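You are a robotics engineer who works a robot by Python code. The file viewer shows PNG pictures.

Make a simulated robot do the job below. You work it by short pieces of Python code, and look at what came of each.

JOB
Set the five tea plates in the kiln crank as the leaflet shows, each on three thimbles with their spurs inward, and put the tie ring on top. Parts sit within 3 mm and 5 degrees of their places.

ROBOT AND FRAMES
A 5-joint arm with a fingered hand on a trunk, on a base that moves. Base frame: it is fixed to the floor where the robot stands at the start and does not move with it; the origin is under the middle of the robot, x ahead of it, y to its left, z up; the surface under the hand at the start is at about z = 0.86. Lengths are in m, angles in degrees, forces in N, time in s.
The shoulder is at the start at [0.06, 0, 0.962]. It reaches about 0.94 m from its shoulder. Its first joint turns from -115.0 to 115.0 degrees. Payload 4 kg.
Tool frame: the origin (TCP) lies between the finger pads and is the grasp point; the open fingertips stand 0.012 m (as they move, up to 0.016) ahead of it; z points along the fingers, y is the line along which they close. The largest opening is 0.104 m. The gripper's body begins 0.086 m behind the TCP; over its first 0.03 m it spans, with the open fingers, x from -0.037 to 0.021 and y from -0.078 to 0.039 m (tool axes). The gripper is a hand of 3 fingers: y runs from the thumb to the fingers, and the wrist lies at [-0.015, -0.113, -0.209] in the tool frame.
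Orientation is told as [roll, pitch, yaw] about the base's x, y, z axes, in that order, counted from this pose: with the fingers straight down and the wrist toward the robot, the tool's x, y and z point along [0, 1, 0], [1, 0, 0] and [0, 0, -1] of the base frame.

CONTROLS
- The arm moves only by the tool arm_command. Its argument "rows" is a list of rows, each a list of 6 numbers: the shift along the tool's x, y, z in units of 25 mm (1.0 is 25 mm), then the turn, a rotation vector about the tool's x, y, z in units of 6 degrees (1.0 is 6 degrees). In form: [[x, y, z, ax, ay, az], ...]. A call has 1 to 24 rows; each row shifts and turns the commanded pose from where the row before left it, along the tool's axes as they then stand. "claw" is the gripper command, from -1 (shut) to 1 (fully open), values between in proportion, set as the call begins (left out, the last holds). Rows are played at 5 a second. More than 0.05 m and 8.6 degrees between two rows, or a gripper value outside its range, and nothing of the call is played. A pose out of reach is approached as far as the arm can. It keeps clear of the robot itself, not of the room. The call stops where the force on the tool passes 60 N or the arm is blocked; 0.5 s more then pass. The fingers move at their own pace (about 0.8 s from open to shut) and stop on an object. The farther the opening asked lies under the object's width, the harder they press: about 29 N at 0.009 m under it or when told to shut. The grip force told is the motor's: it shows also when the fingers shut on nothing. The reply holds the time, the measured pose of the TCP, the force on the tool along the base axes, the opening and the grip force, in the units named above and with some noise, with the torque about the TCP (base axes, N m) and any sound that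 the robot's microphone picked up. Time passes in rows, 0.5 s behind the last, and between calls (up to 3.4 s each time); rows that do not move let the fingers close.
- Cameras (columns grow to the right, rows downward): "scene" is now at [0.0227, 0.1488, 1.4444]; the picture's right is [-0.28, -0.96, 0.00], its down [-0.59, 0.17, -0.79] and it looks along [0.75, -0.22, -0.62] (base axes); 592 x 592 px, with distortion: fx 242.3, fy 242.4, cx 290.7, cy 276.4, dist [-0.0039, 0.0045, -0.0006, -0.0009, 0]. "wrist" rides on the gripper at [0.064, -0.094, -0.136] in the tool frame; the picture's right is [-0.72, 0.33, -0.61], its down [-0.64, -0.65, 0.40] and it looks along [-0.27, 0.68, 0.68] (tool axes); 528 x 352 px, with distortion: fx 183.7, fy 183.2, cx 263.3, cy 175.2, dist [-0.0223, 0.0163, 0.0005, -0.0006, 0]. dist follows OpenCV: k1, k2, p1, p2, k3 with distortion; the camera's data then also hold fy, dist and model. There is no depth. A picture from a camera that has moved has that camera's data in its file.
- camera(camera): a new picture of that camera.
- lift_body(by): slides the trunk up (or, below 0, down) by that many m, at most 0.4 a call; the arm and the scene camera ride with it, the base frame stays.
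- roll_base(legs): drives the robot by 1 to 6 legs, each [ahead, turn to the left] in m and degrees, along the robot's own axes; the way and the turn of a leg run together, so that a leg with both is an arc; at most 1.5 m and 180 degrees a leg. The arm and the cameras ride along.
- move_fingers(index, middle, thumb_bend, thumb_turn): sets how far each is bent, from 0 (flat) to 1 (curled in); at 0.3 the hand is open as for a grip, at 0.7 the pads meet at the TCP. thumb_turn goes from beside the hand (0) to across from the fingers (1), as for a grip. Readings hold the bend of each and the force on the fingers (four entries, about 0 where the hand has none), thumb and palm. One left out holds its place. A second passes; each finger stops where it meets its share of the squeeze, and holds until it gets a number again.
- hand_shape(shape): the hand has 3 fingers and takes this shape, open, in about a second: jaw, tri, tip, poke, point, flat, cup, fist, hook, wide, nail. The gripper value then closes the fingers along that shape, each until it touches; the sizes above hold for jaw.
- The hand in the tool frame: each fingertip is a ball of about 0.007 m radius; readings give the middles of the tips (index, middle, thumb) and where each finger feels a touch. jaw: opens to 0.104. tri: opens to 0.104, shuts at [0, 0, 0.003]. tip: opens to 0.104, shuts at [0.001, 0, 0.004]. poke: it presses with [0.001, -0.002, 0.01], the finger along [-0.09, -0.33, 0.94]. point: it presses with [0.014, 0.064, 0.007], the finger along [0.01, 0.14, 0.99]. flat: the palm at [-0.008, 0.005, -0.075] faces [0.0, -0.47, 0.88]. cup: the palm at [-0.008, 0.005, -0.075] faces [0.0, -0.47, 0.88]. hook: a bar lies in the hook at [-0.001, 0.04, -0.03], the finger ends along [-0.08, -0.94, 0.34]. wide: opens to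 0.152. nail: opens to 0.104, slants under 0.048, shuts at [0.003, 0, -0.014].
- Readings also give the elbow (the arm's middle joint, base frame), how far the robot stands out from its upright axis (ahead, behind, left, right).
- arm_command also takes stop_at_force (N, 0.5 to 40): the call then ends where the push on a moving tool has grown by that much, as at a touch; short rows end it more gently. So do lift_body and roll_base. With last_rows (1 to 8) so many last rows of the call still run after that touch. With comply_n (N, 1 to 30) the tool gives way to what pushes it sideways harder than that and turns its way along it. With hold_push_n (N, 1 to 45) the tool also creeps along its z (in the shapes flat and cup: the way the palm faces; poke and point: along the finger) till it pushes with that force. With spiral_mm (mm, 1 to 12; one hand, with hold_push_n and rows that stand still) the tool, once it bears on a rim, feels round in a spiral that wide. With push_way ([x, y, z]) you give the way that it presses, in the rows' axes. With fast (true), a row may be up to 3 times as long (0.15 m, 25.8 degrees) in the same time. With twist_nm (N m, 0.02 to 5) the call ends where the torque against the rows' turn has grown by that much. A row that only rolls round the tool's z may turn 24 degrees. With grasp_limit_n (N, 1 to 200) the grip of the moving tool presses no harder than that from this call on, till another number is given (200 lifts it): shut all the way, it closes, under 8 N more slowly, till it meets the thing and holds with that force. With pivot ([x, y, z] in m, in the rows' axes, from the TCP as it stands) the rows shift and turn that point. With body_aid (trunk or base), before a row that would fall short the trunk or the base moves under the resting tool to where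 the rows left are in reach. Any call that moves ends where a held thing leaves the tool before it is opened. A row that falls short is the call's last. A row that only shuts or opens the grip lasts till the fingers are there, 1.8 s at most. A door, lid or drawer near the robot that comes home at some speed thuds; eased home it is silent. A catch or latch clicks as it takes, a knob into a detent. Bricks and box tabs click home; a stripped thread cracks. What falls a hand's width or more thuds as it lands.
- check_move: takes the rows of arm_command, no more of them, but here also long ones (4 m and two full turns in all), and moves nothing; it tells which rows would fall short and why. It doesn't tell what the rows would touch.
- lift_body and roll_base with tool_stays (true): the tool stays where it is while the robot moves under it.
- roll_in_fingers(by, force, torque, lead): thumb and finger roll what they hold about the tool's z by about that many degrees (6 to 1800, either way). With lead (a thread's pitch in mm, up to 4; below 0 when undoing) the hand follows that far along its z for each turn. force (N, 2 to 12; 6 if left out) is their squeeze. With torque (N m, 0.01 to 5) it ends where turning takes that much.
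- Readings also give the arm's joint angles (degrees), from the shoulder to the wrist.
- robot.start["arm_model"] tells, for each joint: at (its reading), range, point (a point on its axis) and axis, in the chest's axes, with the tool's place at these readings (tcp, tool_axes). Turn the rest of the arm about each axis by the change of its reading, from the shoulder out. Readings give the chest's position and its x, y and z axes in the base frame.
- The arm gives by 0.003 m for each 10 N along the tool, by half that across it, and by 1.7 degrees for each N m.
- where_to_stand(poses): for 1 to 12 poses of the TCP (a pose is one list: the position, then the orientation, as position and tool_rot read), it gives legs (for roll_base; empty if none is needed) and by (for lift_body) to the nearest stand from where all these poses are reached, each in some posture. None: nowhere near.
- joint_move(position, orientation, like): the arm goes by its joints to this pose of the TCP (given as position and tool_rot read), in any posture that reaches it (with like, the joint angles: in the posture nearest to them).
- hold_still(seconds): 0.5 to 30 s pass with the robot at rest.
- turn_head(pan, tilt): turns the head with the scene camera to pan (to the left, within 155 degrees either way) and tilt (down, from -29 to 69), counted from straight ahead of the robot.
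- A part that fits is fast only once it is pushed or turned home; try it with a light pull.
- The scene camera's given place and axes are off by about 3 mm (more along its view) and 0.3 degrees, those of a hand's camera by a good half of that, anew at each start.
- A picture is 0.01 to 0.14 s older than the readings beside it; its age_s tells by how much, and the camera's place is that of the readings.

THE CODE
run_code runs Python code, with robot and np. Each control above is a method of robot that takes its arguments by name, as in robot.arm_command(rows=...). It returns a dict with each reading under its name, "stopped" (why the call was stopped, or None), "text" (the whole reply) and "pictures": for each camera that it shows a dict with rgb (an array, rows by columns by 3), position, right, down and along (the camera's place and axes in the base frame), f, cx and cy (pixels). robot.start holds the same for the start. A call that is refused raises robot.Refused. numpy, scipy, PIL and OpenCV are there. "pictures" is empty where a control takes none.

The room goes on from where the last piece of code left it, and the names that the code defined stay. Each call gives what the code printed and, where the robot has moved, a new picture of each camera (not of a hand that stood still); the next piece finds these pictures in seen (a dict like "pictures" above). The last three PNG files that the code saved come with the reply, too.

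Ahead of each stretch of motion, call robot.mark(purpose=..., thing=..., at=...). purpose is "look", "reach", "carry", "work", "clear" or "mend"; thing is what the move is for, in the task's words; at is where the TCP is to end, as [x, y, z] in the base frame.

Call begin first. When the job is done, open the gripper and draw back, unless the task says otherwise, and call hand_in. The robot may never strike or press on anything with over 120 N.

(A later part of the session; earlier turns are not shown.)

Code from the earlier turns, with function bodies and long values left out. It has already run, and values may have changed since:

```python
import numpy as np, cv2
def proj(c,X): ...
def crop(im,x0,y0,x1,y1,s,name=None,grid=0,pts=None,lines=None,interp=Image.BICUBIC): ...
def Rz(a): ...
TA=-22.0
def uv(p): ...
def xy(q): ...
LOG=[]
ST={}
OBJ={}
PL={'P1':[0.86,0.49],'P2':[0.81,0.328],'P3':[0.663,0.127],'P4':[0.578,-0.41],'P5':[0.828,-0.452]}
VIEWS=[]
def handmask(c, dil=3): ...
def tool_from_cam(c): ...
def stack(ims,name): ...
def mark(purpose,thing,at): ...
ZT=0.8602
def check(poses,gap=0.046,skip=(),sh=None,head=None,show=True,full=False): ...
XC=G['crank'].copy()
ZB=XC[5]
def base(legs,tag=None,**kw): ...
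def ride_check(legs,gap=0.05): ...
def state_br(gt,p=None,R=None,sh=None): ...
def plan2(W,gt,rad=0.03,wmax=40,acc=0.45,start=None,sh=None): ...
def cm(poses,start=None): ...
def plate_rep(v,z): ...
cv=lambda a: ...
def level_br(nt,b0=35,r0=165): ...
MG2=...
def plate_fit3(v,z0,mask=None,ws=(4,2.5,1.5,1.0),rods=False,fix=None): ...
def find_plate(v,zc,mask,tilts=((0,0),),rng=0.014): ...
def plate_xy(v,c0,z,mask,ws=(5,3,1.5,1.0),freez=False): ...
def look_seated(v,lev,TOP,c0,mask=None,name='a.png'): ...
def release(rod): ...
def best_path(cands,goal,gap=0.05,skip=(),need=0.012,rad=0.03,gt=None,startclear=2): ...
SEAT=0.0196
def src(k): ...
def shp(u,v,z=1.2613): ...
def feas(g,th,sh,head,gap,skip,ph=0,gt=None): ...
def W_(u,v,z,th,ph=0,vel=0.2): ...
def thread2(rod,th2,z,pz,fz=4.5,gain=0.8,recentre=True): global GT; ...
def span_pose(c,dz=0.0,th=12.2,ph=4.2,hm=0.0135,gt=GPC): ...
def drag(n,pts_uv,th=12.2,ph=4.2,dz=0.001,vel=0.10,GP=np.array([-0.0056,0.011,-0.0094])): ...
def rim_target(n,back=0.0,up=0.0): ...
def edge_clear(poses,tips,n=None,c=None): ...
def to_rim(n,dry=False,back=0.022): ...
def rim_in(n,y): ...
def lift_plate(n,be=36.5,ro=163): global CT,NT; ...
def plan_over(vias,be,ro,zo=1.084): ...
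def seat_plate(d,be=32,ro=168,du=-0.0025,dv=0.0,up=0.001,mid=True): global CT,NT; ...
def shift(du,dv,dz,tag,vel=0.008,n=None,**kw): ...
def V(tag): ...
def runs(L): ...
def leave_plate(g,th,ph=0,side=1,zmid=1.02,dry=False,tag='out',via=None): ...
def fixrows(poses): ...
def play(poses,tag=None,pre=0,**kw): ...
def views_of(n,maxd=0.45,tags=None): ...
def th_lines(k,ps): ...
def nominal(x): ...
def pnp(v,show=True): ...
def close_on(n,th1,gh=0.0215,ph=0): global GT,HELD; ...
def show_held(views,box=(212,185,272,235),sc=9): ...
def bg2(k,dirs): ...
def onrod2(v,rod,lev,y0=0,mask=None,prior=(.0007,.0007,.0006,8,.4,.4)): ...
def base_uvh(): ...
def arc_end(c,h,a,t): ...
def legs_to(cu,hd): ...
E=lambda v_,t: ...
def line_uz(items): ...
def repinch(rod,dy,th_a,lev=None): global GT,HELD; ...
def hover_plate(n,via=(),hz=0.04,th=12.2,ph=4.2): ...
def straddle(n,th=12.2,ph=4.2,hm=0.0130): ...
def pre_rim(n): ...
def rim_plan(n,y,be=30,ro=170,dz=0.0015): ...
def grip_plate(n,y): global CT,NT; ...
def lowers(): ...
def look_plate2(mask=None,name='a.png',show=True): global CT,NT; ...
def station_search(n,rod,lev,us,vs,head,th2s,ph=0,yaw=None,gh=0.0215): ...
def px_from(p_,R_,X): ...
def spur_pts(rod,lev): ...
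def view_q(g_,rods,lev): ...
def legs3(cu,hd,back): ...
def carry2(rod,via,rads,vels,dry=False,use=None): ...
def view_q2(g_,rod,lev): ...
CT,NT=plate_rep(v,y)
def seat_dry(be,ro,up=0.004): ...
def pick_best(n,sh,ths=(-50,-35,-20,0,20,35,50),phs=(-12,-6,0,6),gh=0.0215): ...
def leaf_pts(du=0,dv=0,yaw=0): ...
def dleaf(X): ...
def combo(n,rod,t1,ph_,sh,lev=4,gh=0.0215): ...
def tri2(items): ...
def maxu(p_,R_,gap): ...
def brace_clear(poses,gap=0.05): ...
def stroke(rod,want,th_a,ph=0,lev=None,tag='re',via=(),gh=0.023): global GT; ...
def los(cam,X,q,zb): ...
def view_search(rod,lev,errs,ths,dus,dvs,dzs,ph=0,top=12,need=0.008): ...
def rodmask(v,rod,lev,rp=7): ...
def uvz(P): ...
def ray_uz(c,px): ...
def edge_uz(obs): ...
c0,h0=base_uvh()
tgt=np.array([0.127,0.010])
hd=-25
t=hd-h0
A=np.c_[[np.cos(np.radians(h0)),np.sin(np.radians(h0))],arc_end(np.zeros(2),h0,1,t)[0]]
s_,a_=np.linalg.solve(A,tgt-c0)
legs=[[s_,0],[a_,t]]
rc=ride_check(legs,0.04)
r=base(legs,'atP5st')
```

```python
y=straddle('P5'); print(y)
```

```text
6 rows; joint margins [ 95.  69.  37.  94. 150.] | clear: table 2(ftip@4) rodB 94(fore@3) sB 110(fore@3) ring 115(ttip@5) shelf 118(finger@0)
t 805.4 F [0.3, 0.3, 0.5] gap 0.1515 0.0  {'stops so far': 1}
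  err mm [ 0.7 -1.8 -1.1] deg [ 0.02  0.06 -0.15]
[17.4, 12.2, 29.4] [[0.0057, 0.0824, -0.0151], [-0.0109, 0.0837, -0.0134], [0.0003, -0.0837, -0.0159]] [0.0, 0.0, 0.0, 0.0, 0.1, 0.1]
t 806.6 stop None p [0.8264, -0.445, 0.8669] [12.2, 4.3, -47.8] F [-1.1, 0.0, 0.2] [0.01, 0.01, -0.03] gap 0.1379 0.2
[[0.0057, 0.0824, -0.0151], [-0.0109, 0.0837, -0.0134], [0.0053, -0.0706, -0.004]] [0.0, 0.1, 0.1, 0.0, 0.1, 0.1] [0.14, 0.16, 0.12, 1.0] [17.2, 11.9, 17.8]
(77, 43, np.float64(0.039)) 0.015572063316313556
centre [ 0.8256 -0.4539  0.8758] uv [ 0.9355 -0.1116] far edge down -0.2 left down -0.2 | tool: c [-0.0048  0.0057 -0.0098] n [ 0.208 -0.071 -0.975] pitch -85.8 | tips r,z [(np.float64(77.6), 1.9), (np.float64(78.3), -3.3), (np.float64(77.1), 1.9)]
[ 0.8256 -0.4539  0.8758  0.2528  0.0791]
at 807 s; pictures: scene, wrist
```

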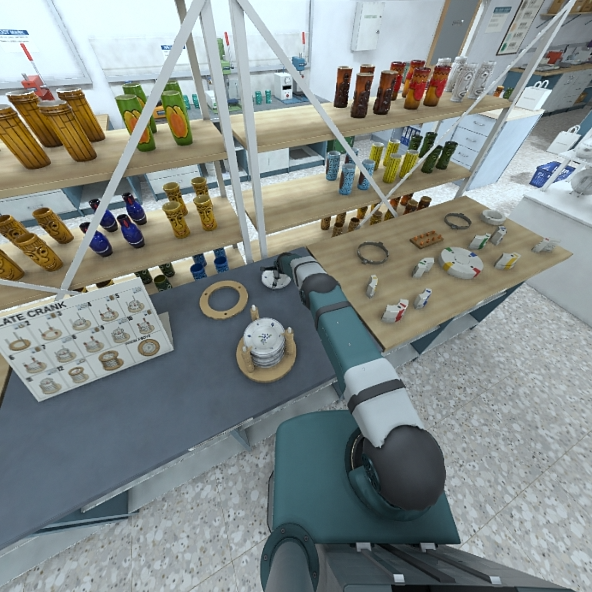

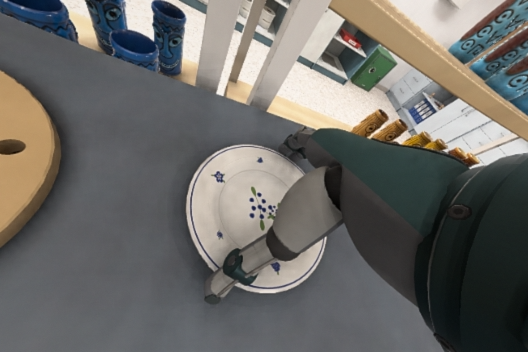

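```python
y=drag('P5',[(0.80,-0.14),(0.665,-0.195)],vel=0.09)
```

```text
19 rows; joint margins [ 95.  72.  32.  90. 150.] | clear: table 4(ftip@0) sB 70(cam@18) crank 70(ttip@12) pl 73(cam@13) rodB 79(cam@18)
t 810.9 F [2.0, 0.3, 2.7] gap 0.1334 2.4  {'stops so far': 1}
  err mm [-0.8 -0.8  0.5] deg [-0.55 -0.21  0.11]
[[0.006, 0.0833, -0.0153], [-0.01, 0.0834, -0.014], [0.0069, -0.0641, -0.0001]] [1.4, 0.8, 0.0, 0.0, 2.2, 0.1] [np.float64(19.9), np.float64(15.3), np.float64(14.5)]
(65, 45, np.float64(0.041)) 0.016421482302863222
centre [ 0.5468 -0.4284  0.8766] uv [ 0.6675 -0.1924] far edge down 0.0 left down -0.2 | tool: c [-0.001   0.011  -0.0086] n [ 0.211 -0.06  -0.976] pitch -86.5 | tips r,z [(np.float64(72.8), 3.7), (np.float64(73.1), -0.9), (np.float64(76.0), -2.1)]
at 811 s; pictures: scene, wrist, a.png
```

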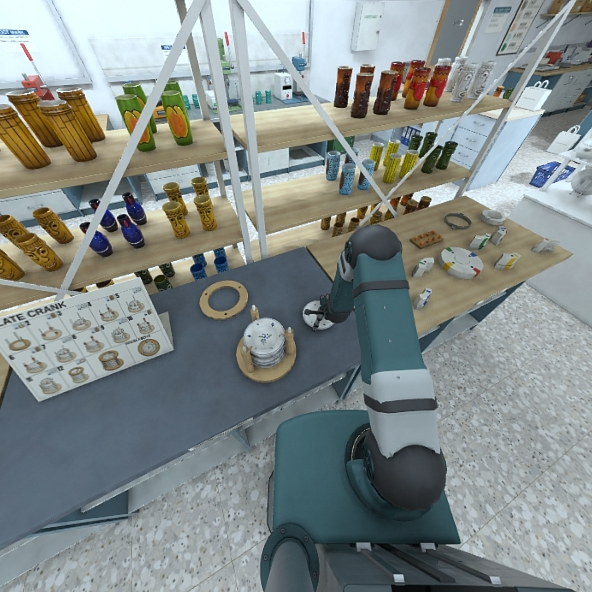

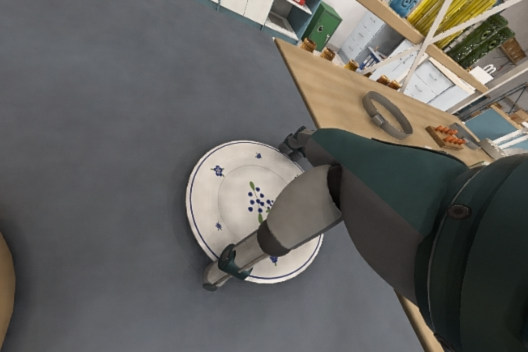

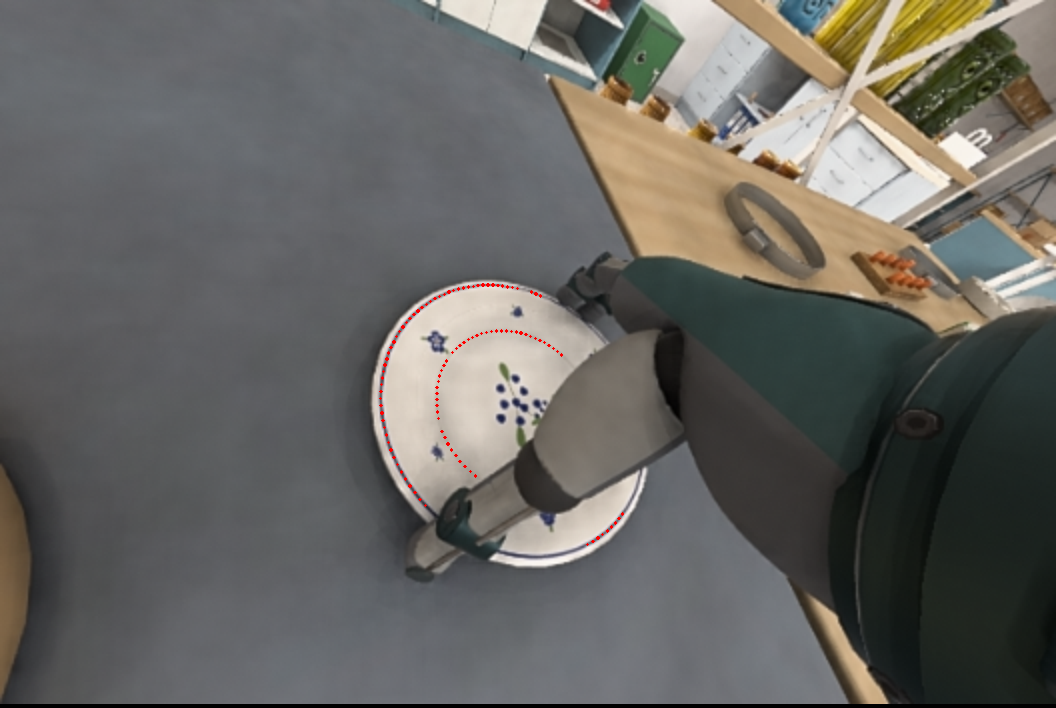

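```python
c0,h0=base_uvh(); pu=uv(PL['P5']); d_=(pu[0]-0.462)/np.cos(np.radians(h0)); print(d_,pu-d_*np.array([np.cos(np.radians(h0)),np.sin(np.radians(h0))]))
keep=OBJ.pop('P5'); ST['ptips']=np.array(ST['r']['fingertips'])
x_,y_,h_=ST['r']['robot x, y, heading']; hv=np.r_[np.cos(np.radians(h_)),np.sin(np.radians(h_)),0]
for t in np.linspace(0,d_,6): check([(ST['p']-t*hv,ST['R'])],sh=ST['sh']-t*hv,skip=['table'])
OBJ['P5']=keep; GPn=ST['R'].T@(y[:3]-ST['p'])
mark('carry','tea plate',ST['p']-d_*hv); r=base([[-d_,0]],'edgeP5b')
print(r['fingertips'],r['finger forces'],[round(((ST['p']+ST['R']@np.array(t))[2]-ZT)*1000,1) for t in r['fingertips']])
v=ST['c']; y,q_,pts=plate_fit3(v,np.r_[(ST['p']+ST['R']@GPn)[:2],ZT+0.0159,0,0],mask=handmask(v,4)); print(q_,y[2]-ZT); plate_rep(v,y); PL['P5']=list(y[:2]); OBJ['P5']=(y[:2].copy(),0.072,0.877)
edge=np.array([[*xy([0.433,v_]),ZT] for v_ in np.arange(-0.33,0.1,0.01)])
stack([np.array(crop(v['rgb'],0,0,528,352,2,pts=list(pts)+list(proj(v,edge))))],'a.png')
```

```text
0.2272974581911914 [ 0.462  -0.0952]
1 rows; joint margins [109.  74.  32.  89. 151.] | clear: sB 69(cam@0) rodB 78(cam@0) pl 82(cam@0) crank 86(ttip@0) sA 155(cam@0)
1 rows; joint margins [109.  74.  32.  89. 151.] | clear: sB 40(cam@0) rodB 49(cam@0) pl 70(cam@0) crank 70(ttip@0) sA 162(cam@0)
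1 rows; joint margins [109.  74.  32.  89. 151.] | clear: sB 33(cam@0) rodB 42(cam@0) crank 65(ttip@0) pl 69(cam@0) sC 174(cam@0)
1 rows; joint margins [109.  74.  32.  89. 151.] | clear: sB 55(cam@0) rodB 64(cam@0) crank 70(ttip@0) pl 81(cam@0) sC 168(cam@0)
1 rows; joint margins [109.  74.  32.  89. 151.] | clear: crank 86(ttip@0) sB 90(cam@0) rodB 99(cam@0) pl 103(cam@0) sC 172(cam@0)
1 rows; joint margins [109.  74.  32.  89. 151.] | clear: crank 104(ftip@0) sB 109(finger@0) rodB 118(finger@0) pl 132(cam@0) sC 185(cam@0)
t 812.8 stop None p [0.3893, -0.249, 0.8685] [12.2, 3.6, -60.9] F [-0.2, -0.6, 0.2] [0.01, 0.03, 0.0] gap 0.1344 1.2
base [-0.0375, 0.1271, -47.1] shoulder uv [-0.0271  0.0791] 1.2611240000000001 head -25.1 q [-3.4, 55.9, 0.0, 114.9, 0.0, -26.0, 21.4] {'stops so far': 1}
[[0.006, 0.0833, -0.0153], [-0.0106, 0.0839, -0.0143], [0.0076, -0.0642, -0.0003]] [0.9, 1.0, 0.1, 0.1, 1.3, 0.0] [np.float64(19.1), np.float64(14.6), np.float64(14.2)]
(70, 45, np.float64(0.046)) 0.015799493296212774
centre [ 0.3919 -0.261   0.876 ] uv [ 0.4611 -0.0952] far edge down -0.1 left down -0.2 | tool: c [-0.002   0.0107 -0.0089] n [ 0.211 -0.06  -0.976] pitch -86.5 | tips r,z [(np.float64(73.3), 3.6), (np.float64(73.9), -0.9), (np.float64(76.0), -1.9)]
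at 813 s; pictures: scene, wrist, a.png
```

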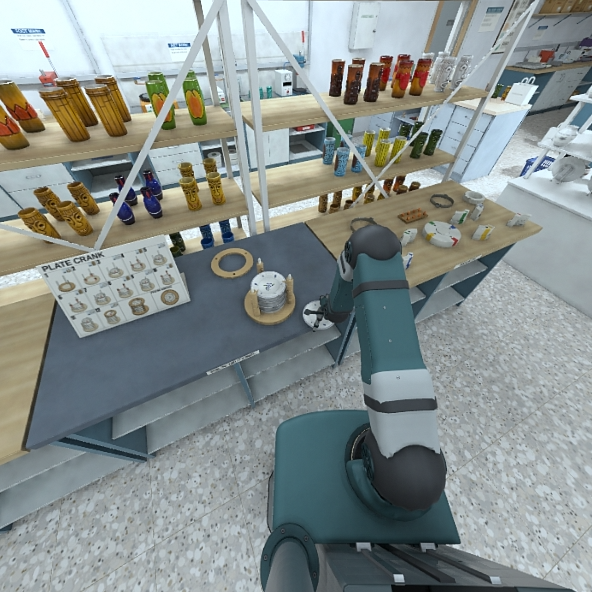

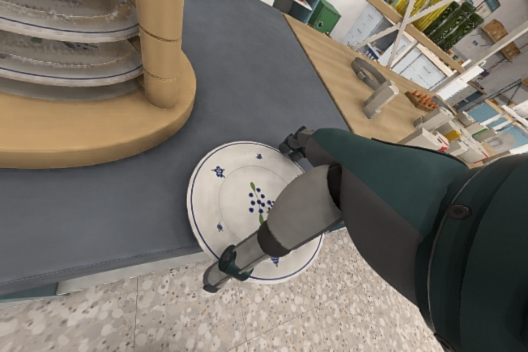

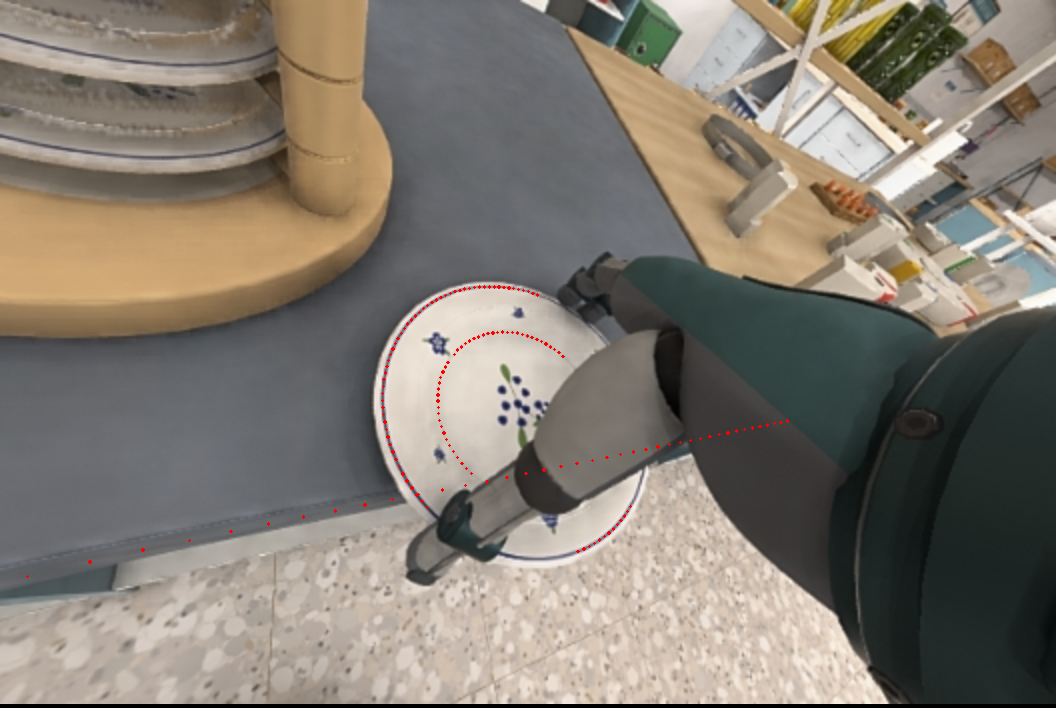

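```python
P_=to_rim('P5',dry=True); print(len(P_))
```

```text
(-1, -0.008, 21, (((0.0349), 'ftip', 0), ((0.0202), 'ftip', 0), (25.8)), (((0.0372), 'ftip', 4), ((0.0084), 'ftip', 8), (5.0)), 2, (0.05, 0.02, 0.03, 20, 135))
21 rows; joint margins [108.  61.  14.  81.   2.] | clear: crank 106(ftip@0) sB 110(finger@0) rodB 119(finger@0) pl 123(ttip@10) sC 182(ttip@9)
24
at 813 s; pictures: none, as the robot has not moved
```

```python
y=pre_rim('P5')
poses,c=rim_plan('P5',y); print(edge_clear(poses,np.array(ST['r']['fingertips']),'P5')); cm(poses)
```

```text
(-1, -0.008, 21, (((0.0349), 'ftip', 0), ((0.0202), 'ftip', 0), (25.8)), (((0.0372), 'ftip', 4), ((0.0084), 'ftip', 8), (5.0)), 2, (0.05, 0.02, 0.03, 20, 135))
21 rows; joint margins [108.  61.  14.  81.   2.] | clear: crank 106(ftip@0) sB 110(finger@0) rodB 119(finger@0) pl 123(ttip@10) sC 182(ttip@9)
t 814.6 F [0.7, -0.1, 0.7] gap 0.1518 0.1  {'stops so far': 1}
  err mm [-0.3  0.1 -1.4] deg [-0.15  0.01  0.09]
t 818.9 F [0.6, 0.5, 0.1] gap 0.0797 0.0  {'stops so far': 1}
  err mm [ 2.3 -0.7  1.4] deg [-0.07 -0.06  0.06]
t 819.9 stop None p [0.3326, -0.2307, 0.9012] [12.5, 66.2, 157.5] F [0.0, 0.2, -0.6] [0.0, 0.0, 0.0] gap 0.0179 0.0
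[[0.0065, 0.047, 0.0037], [-0.0113, 0.047, 0.0043], [0.009, 0.0174, -0.0096]] [0.39, 0.39, 0.85, 1.0] [0.0, 0.0, 0.1, 0.0, 0.0, 0.0]
(70, 69, np.float64(0.047)) 0.015831961845699127
centre [ 0.3932 -0.2605  0.876 ] uv [ 0.4621 -0.0942] far edge down -0.0 left down -0.1 | tool: c [-0.0108 -0.0039  0.0701] n [ 0.088 -0.915 -0.394] pitch -23.3 | tips r,z [(np.float64(83.3), -18.9), (np.float64(80.6), -20.8), (np.float64(83.8), 13.6)]
((np.float64(0.0213), 'ftip', 4), (np.float64(-0.0003), 'ttip', 4), np.float64(5.0))
every row is in reach
fingertips at the last pose, as now bent (base frame): [[0.332, -0.243, 0.852], [0.341, -0.229, 0.851], [0.331, -0.242, 0.885]]
at 820 s; pictures: scene, wrist, a.png
```

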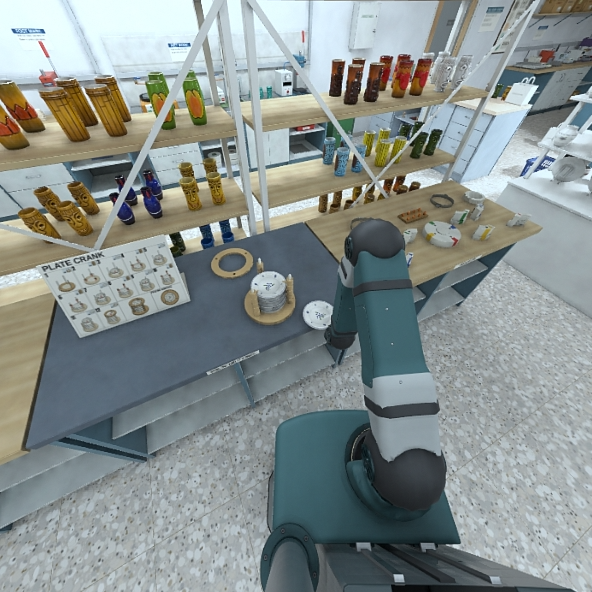

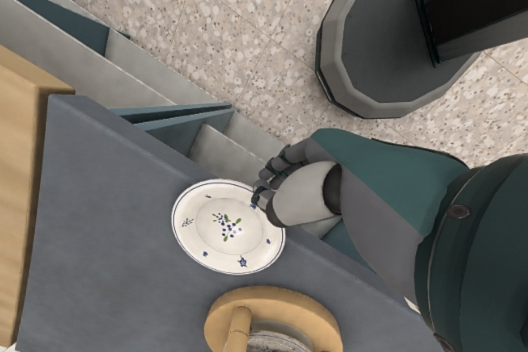

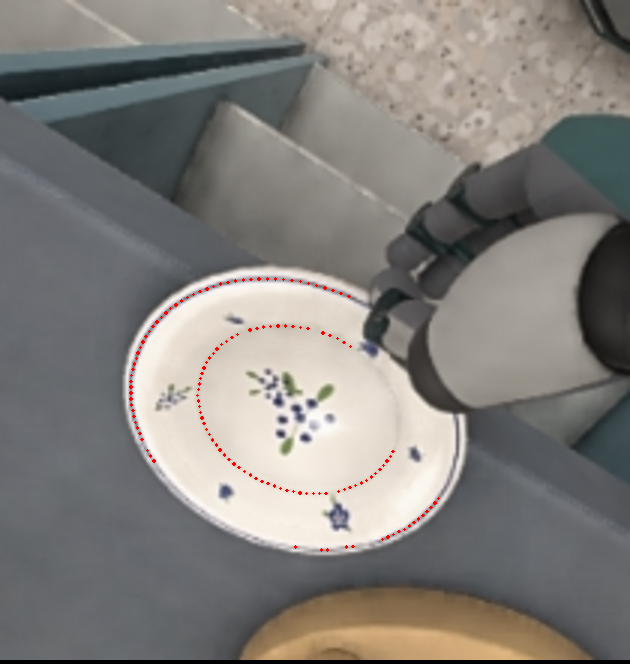

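```python
mark('reach','tea plate',poses[-1][0]); r=play(poses+[poses[-1]],'rimP5',stop_at_force=4); print(r['fingertips'],r['finger forces'])
v=ST['c']; y,q_,pts=plate_fit3(v,np.r_[PL['P5'],ZT+0.016,0,0],mask=MG2|handmask(v,3)); print(q_,y[2]-ZT); plate_rep(v,y)
w=V('rimP1'); print('ref P1 tips',w['tips'])
if r['stopped'] is None and max(r['finger forces'])<1.5 and np.hypot(*y[3:5])<2:
    y,r=grip_plate('P5',y)
```

```text
t 821.5 F [-0.3, 0.8, 0.0] gap 0.0172 0.1  {'stops so far': 1}
  err mm [-0.5  0.3  0.3] deg [ 0.03 -0.16 -0.16]
[[0.0065, 0.047, 0.0037], [-0.0113, 0.047, 0.0043], [0.0087, 0.0182, -0.0108]] [0.0, 0.1, 0.0, 0.0, 0.0, 0.0]
(68, 57, np.float64(0.043)) 0.01578507741042623
centre [ 0.3932 -0.2605  0.876 ] uv [ 0.4621 -0.0942] far edge down -0.0 left down 0.1 | tool: c [-0.0108 -0.0002  0.049 ] n [ 0.084 -0.915 -0.394] pitch -23.3 | tips r,z [(np.float64(63.3), -23.9), (np.float64(59.8), -25.6), (np.float64(65.0), 8.4)]
ref P1 tips [[ 0.0053  0.0471  0.0036]
 [-0.0118  0.0473  0.004 ]
 [ 0.0092  0.0175 -0.0103]]
t 822.8 stop None p [0.3492, -0.2442, 0.8957] [12.2, 66.2, 157.3] F [-0.2, -0.3, 0.0] [-0.04, 0.01, -0.03] gap 0.0032 23.0
[[0.0076, 0.0234, 0.0066], [-0.0109, 0.0196, 0.0047], [0.0077, 0.0139, -0.0082]] [0.54, 0.6, 0.8, 1.0] [12.1, 10.8, 0.1, 0.0, 23.2, 0.0] [[0.008, 0.0223, -0.0039], [-0.0099, 0.0154, 0.0055], [0.0038, 0.0162, -0.0024]] [-0.14, 0.37, 0.17]
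(81, 73, np.float64(0.041)) 0.020828294512808987
centre [ 0.3974 -0.267   0.881 ] uv [ 0.4685 -0.0986] far edge down 2.5 left down -7.0 | tool: c [-0.0086 -0.0078  0.0536] n [ 0.208 -0.913 -0.35 ] pitch -21.0 | tips r,z [(np.float64(58.1), -8.6), (np.float64(55.5), -8.3), (np.float64(67.3), 5.3)]
[ 33.9649 158.0851]
at 823 s; pictures: scene, wrist
```

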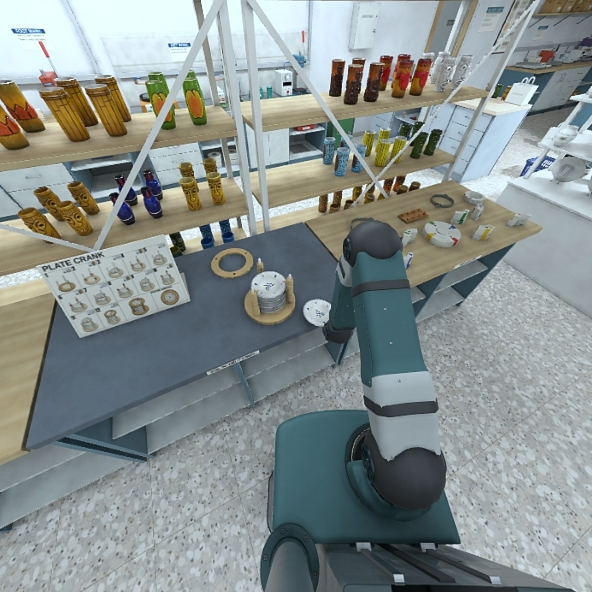

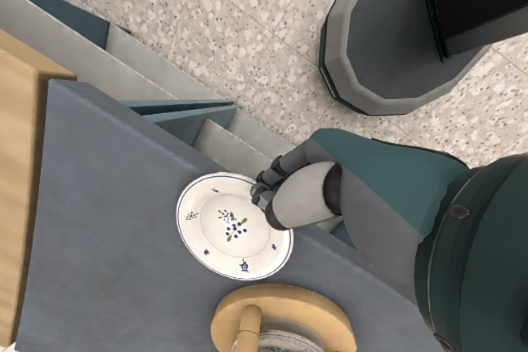

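```python
for t in ('gP3','gP2','gP1','gP5','upP1b','holdP1','overP1','lowP1'):
    w=V(t); l=w['log']; l=LOG[l] if isinstance(l,(int,np.integer)) else l
    print(t,l['fingertips'],l['bend'],l['finger forces'],l.get('touch'))
for t in ('gP1','gP2'):
    w=V(t); p_,R_=tool_from_cam(w); y_,q_,pts=plate_fit3(w,np.r_[(p_+R_@np.array([-0.010,-0.006,0.052])),0,0],mask=MG2,ws=(6,4,2.5,1.5,1.0)); print(t,q_); ct,nt=plate_rep(w,y_); print(level_br(nt))
```

```text
gP3 [[0.0071, 0.0267, 0.0074], [-0.0117, 0.0249, 0.0045], [0.0049, 0.017, -0.0079]] [0.51, 0.56, 0.83, 1.0] [11.6, 5.4, 0.0, 0.0, 14.5, 0.0] [[0.0072, 0.0258, -0.0065], [-0.0111, 0.0208, 0.0035], [0.002, 0.0203, -0.0046]]
gP2 [[0.0069, 0.0237, 0.0077], [-0.0111, 0.02, 0.0045], [0.008, 0.0129, -0.0074]] [0.55, 0.6, 0.79, 1.0] [13.1, 10.1, 0.0, 0.0, 22.7, 0.0] [[0.0095, 0.0215, -0.0032], [-0.0096, 0.016, 0.0059], [0.0049, 0.0164, -0.0019]]
gP1 [[0.0079, 0.0276, 0.0087], [-0.0122, 0.0221, 0.0051], [0.0062, 0.016, -0.0069]] [0.5, 0.57, 0.82, 1.0] [11.2, 12.1, 0.0, 0.1, 23.5, 0.0] [[0.0095, 0.0256, -0.0042], [-0.0112, 0.0175, 0.0035], [0.0035, 0.0184, -0.0009]]
gP5 [[0.0076, 0.0234, 0.0066], [-0.0109, 0.0196, 0.0047], [0.0077, 0.0139, -0.0082]] [0.54, 0.6, 0.8, 1.0] [12.1, 10.8, 0.1, 0.0, 23.2, 0.0] [[0.008, 0.0223, -0.0039], [-0.0099, 0.0154, 0.0055], [0.0038, 0.0162, -0.0024]]
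upP1b [[0.0067, 0.0287, 0.0072], [-0.0122, 0.0221, 0.0051], [0.0062, 0.016, -0.0069]] [0.5, 0.58, 0.81, 1.0] [11.6, 10.8, 0.0, 0.0, 20.7, 0.0] [[0.0093, 0.0256, -0.0047], [-0.0103, 0.0178, 0.0052], [0.0034, 0.0198, -0.0044]]
holdP1 [[0.0067, 0.0287, 0.0072], [-0.0122, 0.0221, 0.0051], [0.0062, 0.016, -0.0069]] [0.5, 0.58, 0.81, 1.0] [11.5, 10.8, 0.1, 0.0, 20.7, 0.0] [[0.0092, 0.0259, -0.0039], [-0.0098, 0.0182, 0.005], [0.004, 0.0198, -0.0043]]
overP1 [[0.0067, 0.0287, 0.0072], [-0.0109, 0.0212, 0.0054], [0.0056, 0.016, -0.0069]] [0.5, 0.58, 0.81, 1.0] [11.4, 11.2, 0.2, 0.0, 21.0, 0.0] [[0.0088, 0.0257, -0.0033], [-0.0095, 0.0186, 0.005], [0.0034, 0.0193, -0.0033]]
lowP1 [[0.0067, 0.0287, 0.0072], [-0.0109, 0.0212, 0.0054], [0.0056, 0.016, -0.0069]] [0.5, 0.58, 0.81, 1.0] [11.5, 11.2, 0.0, 0.1, 21.0, 0.0] [[0.0092, 0.0257, -0.0027], [-0.01, 0.0179, 0.0049], [0.0032, 0.0197, -0.0036]]
gP1 (84, 68, np.float64(0.053))
centre [0.6612 0.4022 0.8799] uv [0.4623 0.6206] far edge down 2.0 left down -5.6 | tool: c [-0.0125 -0.0061  0.0539] n [ 0.182 -0.914 -0.361] pitch -21.6 | tips r,z [(np.float64(59.0), -10.8), (np.float64(55.8), -8.1), (np.float64(67.2), 5.2)]
[ 32.9728 160.4109]
gP2 (89, 76, np.float64(0.05))
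centre [0.6048 0.2554 0.8817] uv [0.4651 0.4633] far edge down 2.4 left down -7.0 | tool: c [-0.0078 -0.0074  0.0529] n [ 0.21  -0.914 -0.348] pitch -20.8 | tips r,z [(np.float64(56.0), -9.6), (np.float64(55.0), -8.9), (np.float64(65.3), 5.7)]
[ 34.1585 158.0229]
at 823 s; pictures: none, as the robot has not moved
```

```python
y=lift_plate('P5',be=38,ro=159); ST['ptips']=np.array(ST['r']['fingertips']); print(ST['r'].get('touch'), state_br(CT))
```

```text
((np.float64(0.0193), 'ftip', 0), (1,), np.float64(6.6))
t 824.8 F [-0.1, -0.6, -1.3] gap 0.0032 20.4  {'stops so far': 1}
  err mm [-0.1  0.8 -0.1] deg [ 0.2  -0.    0.08]
[[0.0076, 0.0234, 0.0066], [-0.0099, 0.0201, 0.0041], [0.0077, 0.0139, -0.0082]] [0.54, 0.6, 0.8, 1.0] [11.6, 9.9, 0.1, 0.1, 19.8, 0.0]
(82, 73, np.float64(0.045))
centre [ 0.4085 -0.2719  0.9112] uv [ 0.4807 -0.0991] far edge down 1.4 left down -4.6 | tool: c [-0.0064 -0.0031  0.0561] n [ 0.296 -0.919 -0.26 ] pitch -15.8 | tips r,z [(np.float64(57.4), -7.3), (np.float64(56.3), -8.8), (np.float64(67.8), 5.3)]
[ 40.482  152.8227]
[[0.0095, 0.0235, -0.004], [-0.0069, 0.0174, 0.0091], [0.0045, 0.0169, -0.0033]] [  0.4085  -0.2719   0.9112  37.8621 158.9931]
at 825 s; pictures: scene, wrist, a.png
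```

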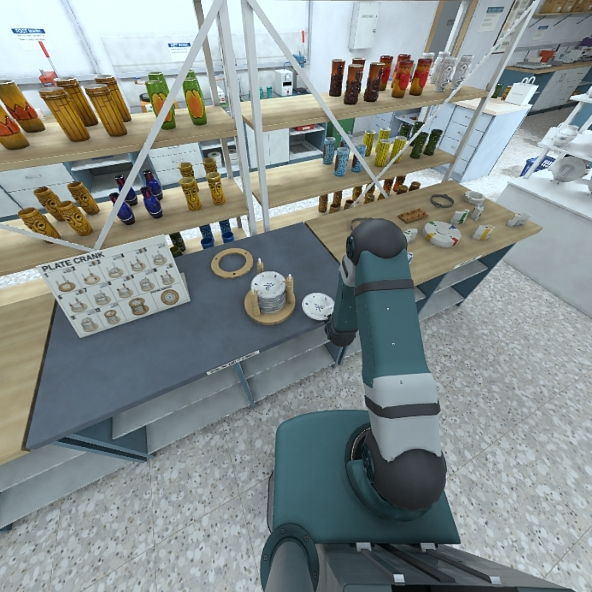

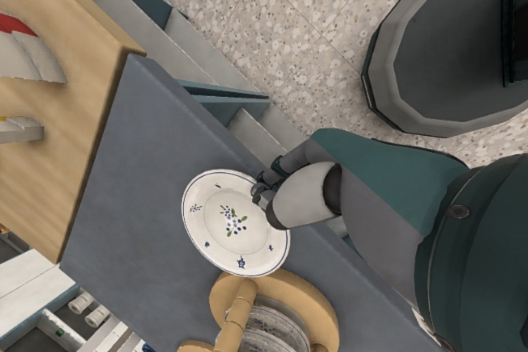

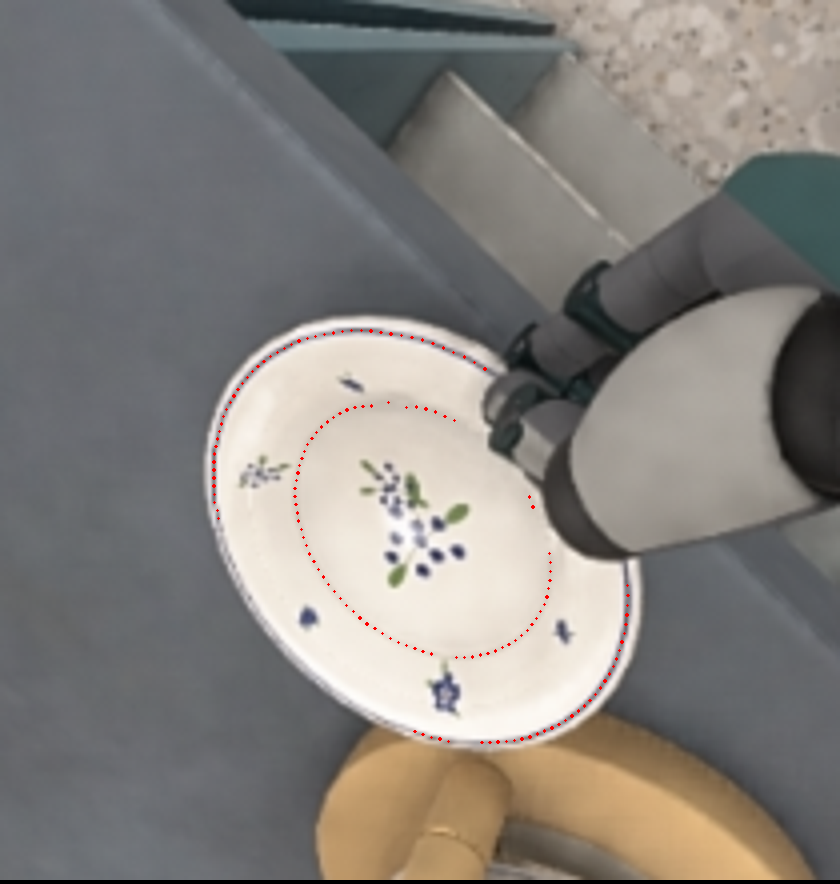

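```python
be,ro=level_br(NT); OBJ_pl=OBJ['pl']
for vias in ([(0.49,-0.115,1.112,0.16)],[(0.495,-0.12,1.112,0.16)],[(0.51,-0.125,1.112,0.16)]):
    poses=plan_over(vias,be,ro); print(len(poses))
```

```text
18 rows; joint margins [90. 35.  9. 75. 13.] | clear: rodB 34(ftip@17) table 37(palm@0) sB 45(ftip@17) pl 75(ftip@17) rodC 81(ftip@17)
plate (np.float64(0.012), 'A', 17) ((np.float64(0.0409), 'ftip', 0), (1,), np.float64(9.0))
18
18 rows; joint margins [90. 35. 10. 75. 13.] | clear: rodB 34(ftip@17) table 37(palm@0) sB 45(ftip@17) pl 75(ftip@17) rodC 81(ftip@17)
plate (np.float64(0.012), 'A', 17) ((np.float64(0.0409), 'ftip', 0), (1,), np.float64(9.9))
18
18 rows; joint margins [90. 37. 12. 75. 13.] | clear: rodB 34(ftip@17) table 37(palm@0) sB 45(ftip@17) pl 75(ftip@17) rodC 81(ftip@17)
plate (np.float64(0.012), 'A', 17) ((np.float64(0.0408), 'ftip', 0), (1,), np.float64(11.9))
18
at 825 s; pictures: none, as the robot has not moved
```

```python
poses=plan_over([(0.497,-0.12,1.114,0.16)],be,ro)
mark('carry','tea plate',np.r_[XC[:2]-0.052*Rz(TA)[:2,0],ZB+0.12+SEAT+0.012]); r=play(poses+[poses[-1]],'overP5'); print(r['fingertips'],r['bend'],r['finger forces'])
y,d=look_plate2(); print(level_br(NT),d)
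```

```text
18 rows; joint margins [90. 35. 10. 75. 13.] | clear: rodB 34(ftip@17) table 37(palm@0) sB 45(ftip@17) pl 75(ftip@17) rodC 81(ftip@17)
plate (np.float64(0.012), 'A', 17) ((np.float64(0.041), 'ftip', 0), (1,), np.float64(10.1))
t 828.8 F [0.2, -0.1, -1.7] gap 0.0032 20.9  {'stops so far': 1}
  err mm [ 1.5  0.3 -0.6] deg [ 0.26  0.16 -0.04]
[[0.0076, 0.0234, 0.0066], [-0.0079, 0.0203, 0.0039], [0.007, 0.0136, -0.0082]] [0.54, 0.6, 0.8, 1.0] [11.9, 10.1, 0.0, 0.0, 19.9, 0.0]
centre [ 0.5938 -0.1682  1.0823] uv [0.6136 0.0665] far edge down 1.3 left down -0.9 | tool: c [-0.006  -0.0021  0.057 ] n [ 0.308 -0.92  -0.242] pitch -14.7 | tips r,z [(np.float64(57.6), -7.1), (np.float64(57.0), -8.4), (np.float64(68.1), 5.3)]
crank off mm [0.61 0.99 0.11] {'A': 0, 'B': 48, 'C': 48, 'base': 12, 'disc': 0} med 0.05
(74, 76, np.float64(0.046)) plate - crank (uv mm) [ 1.8 -0.9] over seat 60.6 free thumb over seat 62.5 knuckle 56.9
[ 41.6994 152.3742] [0.0006 0.001  0.0001]
at 829 s; pictures: scene, wrist, a.png
```

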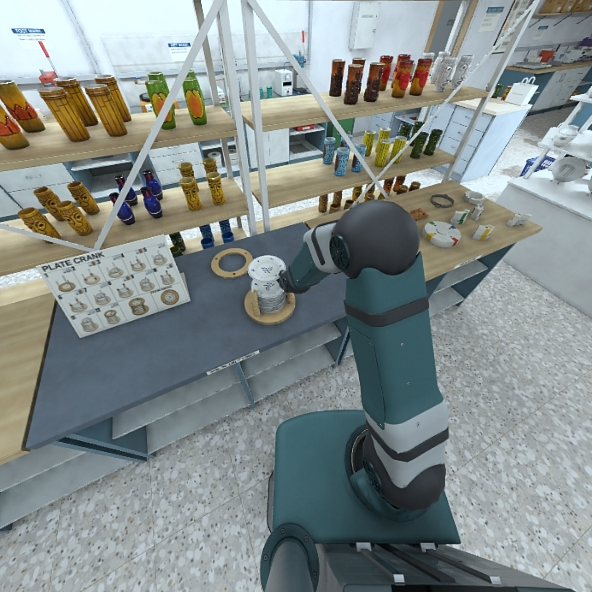

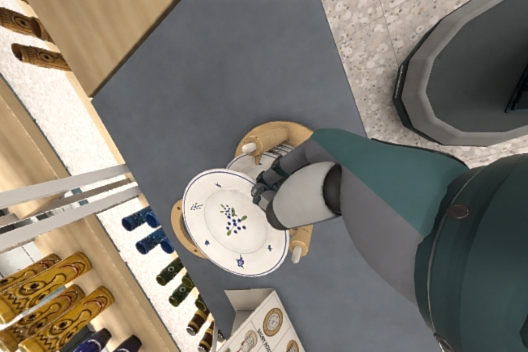

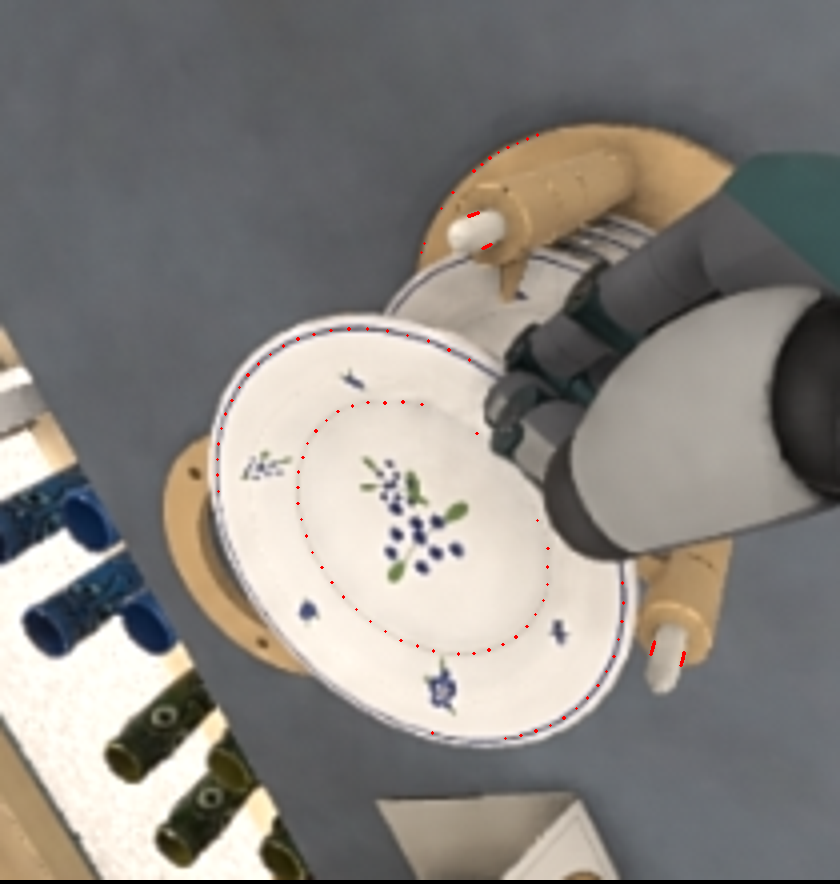

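```python
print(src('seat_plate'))
for t in ('lowP2','easeP2a','ctrP2','lowP1','easeP1','ctrP1a','ctrP1b','ctrP1c','ctrP1d','easeP3','relP3'):
    w=V(t); l=w['log']; l=LOG[l] if isinstance(l,(int,np.integer)) else l
    print(t,l['fingertips'],l['bend'],l['finger forces'],l['wrist_force'])
for w in [w for w in VIEWS if w.get('tag')=='seatP']:
    l=w['log']; l=LOG[l] if isinstance(l,(int,np.integer)) else l
    print('seatP',l['fingertips'],l['bend'],l['finger forces'],l['wrist_force'],l['stopped'])
for be_,ro_ in ((32,160.5),(33,159),(34,158),(31,162),(35,157)):
    print(be_,ro_,seat_dry(be_,ro_,0.004),seat_dry(be_,ro_,0.002))
```

```text
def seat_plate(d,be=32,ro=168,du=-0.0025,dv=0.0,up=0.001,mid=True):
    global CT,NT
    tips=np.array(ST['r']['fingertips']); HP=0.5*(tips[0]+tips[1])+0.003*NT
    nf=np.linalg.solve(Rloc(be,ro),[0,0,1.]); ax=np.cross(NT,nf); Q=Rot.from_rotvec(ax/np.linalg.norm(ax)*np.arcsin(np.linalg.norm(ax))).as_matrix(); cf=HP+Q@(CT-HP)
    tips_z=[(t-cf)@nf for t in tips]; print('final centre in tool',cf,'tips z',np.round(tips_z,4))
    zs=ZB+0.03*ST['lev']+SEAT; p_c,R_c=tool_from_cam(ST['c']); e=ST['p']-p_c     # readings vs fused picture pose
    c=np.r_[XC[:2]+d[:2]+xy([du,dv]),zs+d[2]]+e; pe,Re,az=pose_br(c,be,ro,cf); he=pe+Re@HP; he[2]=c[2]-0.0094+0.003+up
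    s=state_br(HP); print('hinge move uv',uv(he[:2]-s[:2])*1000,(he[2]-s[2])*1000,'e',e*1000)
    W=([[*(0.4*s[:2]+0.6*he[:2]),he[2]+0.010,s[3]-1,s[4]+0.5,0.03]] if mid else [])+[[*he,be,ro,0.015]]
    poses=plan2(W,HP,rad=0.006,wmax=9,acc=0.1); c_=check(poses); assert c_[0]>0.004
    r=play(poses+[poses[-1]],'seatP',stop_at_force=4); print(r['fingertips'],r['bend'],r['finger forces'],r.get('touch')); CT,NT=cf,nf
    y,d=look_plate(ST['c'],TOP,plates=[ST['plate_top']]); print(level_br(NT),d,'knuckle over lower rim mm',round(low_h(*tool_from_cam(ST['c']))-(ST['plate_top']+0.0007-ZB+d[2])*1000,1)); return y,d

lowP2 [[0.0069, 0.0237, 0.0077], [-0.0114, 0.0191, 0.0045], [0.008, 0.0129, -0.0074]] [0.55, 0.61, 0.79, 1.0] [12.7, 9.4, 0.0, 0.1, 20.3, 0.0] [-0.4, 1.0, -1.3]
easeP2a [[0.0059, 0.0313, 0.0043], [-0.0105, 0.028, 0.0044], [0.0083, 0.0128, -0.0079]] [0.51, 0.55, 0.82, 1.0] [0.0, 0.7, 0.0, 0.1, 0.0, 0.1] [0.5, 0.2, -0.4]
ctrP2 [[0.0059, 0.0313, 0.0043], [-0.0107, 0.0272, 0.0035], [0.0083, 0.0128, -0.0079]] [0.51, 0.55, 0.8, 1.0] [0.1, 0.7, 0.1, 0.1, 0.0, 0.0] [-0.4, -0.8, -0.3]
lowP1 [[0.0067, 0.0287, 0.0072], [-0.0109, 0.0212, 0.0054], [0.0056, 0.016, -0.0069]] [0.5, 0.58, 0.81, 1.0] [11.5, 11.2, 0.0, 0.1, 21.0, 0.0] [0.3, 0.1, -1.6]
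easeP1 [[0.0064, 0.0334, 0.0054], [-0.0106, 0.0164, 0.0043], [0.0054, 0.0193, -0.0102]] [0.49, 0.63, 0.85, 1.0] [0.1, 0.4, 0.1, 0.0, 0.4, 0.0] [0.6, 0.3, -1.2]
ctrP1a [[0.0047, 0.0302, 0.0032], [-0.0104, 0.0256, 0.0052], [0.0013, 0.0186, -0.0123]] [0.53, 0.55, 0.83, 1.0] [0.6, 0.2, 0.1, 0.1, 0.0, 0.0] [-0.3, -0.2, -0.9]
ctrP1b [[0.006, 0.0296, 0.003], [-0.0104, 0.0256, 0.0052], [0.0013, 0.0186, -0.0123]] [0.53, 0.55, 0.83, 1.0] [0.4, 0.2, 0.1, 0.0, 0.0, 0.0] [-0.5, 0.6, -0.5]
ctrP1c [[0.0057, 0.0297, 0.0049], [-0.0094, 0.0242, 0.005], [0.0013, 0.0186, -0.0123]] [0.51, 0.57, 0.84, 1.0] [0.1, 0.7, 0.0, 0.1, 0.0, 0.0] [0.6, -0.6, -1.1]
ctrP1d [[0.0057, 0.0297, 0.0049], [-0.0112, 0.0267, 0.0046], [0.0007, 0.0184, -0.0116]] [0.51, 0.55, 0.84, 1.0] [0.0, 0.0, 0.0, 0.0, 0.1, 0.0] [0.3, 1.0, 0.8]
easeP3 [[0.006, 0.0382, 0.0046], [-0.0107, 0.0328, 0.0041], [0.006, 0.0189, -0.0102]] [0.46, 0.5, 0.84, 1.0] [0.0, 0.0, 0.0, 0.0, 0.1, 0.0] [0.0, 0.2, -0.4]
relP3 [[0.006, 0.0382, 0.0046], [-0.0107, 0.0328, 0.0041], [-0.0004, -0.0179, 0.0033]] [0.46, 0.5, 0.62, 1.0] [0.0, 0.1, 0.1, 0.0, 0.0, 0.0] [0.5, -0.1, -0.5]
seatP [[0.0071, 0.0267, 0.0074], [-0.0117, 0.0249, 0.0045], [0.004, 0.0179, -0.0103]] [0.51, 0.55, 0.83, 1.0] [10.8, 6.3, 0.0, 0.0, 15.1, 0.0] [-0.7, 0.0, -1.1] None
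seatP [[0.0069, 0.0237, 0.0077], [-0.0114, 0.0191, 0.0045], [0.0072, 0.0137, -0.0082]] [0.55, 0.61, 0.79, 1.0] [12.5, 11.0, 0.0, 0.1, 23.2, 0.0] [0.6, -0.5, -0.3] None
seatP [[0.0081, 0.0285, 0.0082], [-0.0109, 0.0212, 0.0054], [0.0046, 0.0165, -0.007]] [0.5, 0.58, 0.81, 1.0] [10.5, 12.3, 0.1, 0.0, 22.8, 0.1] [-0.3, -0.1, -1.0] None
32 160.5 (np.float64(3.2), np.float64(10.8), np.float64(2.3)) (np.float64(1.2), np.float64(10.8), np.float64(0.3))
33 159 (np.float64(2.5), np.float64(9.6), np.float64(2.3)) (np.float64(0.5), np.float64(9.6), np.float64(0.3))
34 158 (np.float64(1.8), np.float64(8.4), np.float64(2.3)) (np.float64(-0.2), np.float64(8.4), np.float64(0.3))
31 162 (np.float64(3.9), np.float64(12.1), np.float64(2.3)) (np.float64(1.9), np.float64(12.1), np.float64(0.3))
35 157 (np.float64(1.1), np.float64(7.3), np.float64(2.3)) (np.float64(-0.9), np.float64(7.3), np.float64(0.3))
at 829 s; pictures: none, as the robot has not moved
```

```python
be,ro=level_br(NT); s=state_br(CT); off=y[:2]-XC[:2]-d[:2]; zs=ZB+0.12+SEAT
tgt=np.r_[s[:2]-off,s[2]-(y[2]-zs-d[2])+0.022]
poses=plan2([[*tgt[:2],s[2]-0.012,be,ro,0.04],[*tgt,be,ro,0.05]],CT,rad=0.006,wmax=12,acc=0.15); c_=check(poses); assert c_[0]>0.006
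r=play(poses+[poses[-1]],'lowP5'); print(r['fingertips'],r['finger forces'])
y,d=look_plate2(); print(level_br(NT),d)
```

```text
6 rows; joint margins [90. 47. 25. 97. 19.] | clear: sB 22(ftip@5) rodB 30(ftip@3) pl 34(ftip@5) sC 69(ftip@5) rodC 78(ftip@3)
t 830.6 F [0.1, -0.3, -1.8] gap 0.0031 20.9  {'stops so far': 1}
  err mm [-1.5 -0.2 -0.6] deg [-0.34  0.04  0.32]
[[0.0076, 0.0234, 0.0066], [-0.0079, 0.0203, 0.0039], [0.007, 0.0136, -0.0082]] [12.1, 9.9, 0.0, 0.1, 19.9, 0.1]
centre [ 0.5911 -0.1667  1.043 ] uv [0.6105 0.0668] far edge down -0.1 left down 0.5 | tool: c [-0.006  -0.0021  0.057 ] n [ 0.306 -0.921 -0.243] pitch -14.8 | tips r,z [(np.float64(57.7), -7.1), (np.float64(57.1), -8.3), (np.float64(68.1), 5.4)]
crank off mm [-0.26  0.82  0.09] {'A': 48, 'B': 48, 'C': 48, 'base': 8, 'disc': 0} med 0.06
(80, 78, np.float64(0.057)) plate - crank (uv mm) [-0.6 -0.1] over seat 21.4 free thumb over seat 22.1 knuckle 15.7
[ 41.6108 152.5361] [-0.0003  0.0008  0.0001]
at 831 s; pictures: scene, wrist, a.png
```

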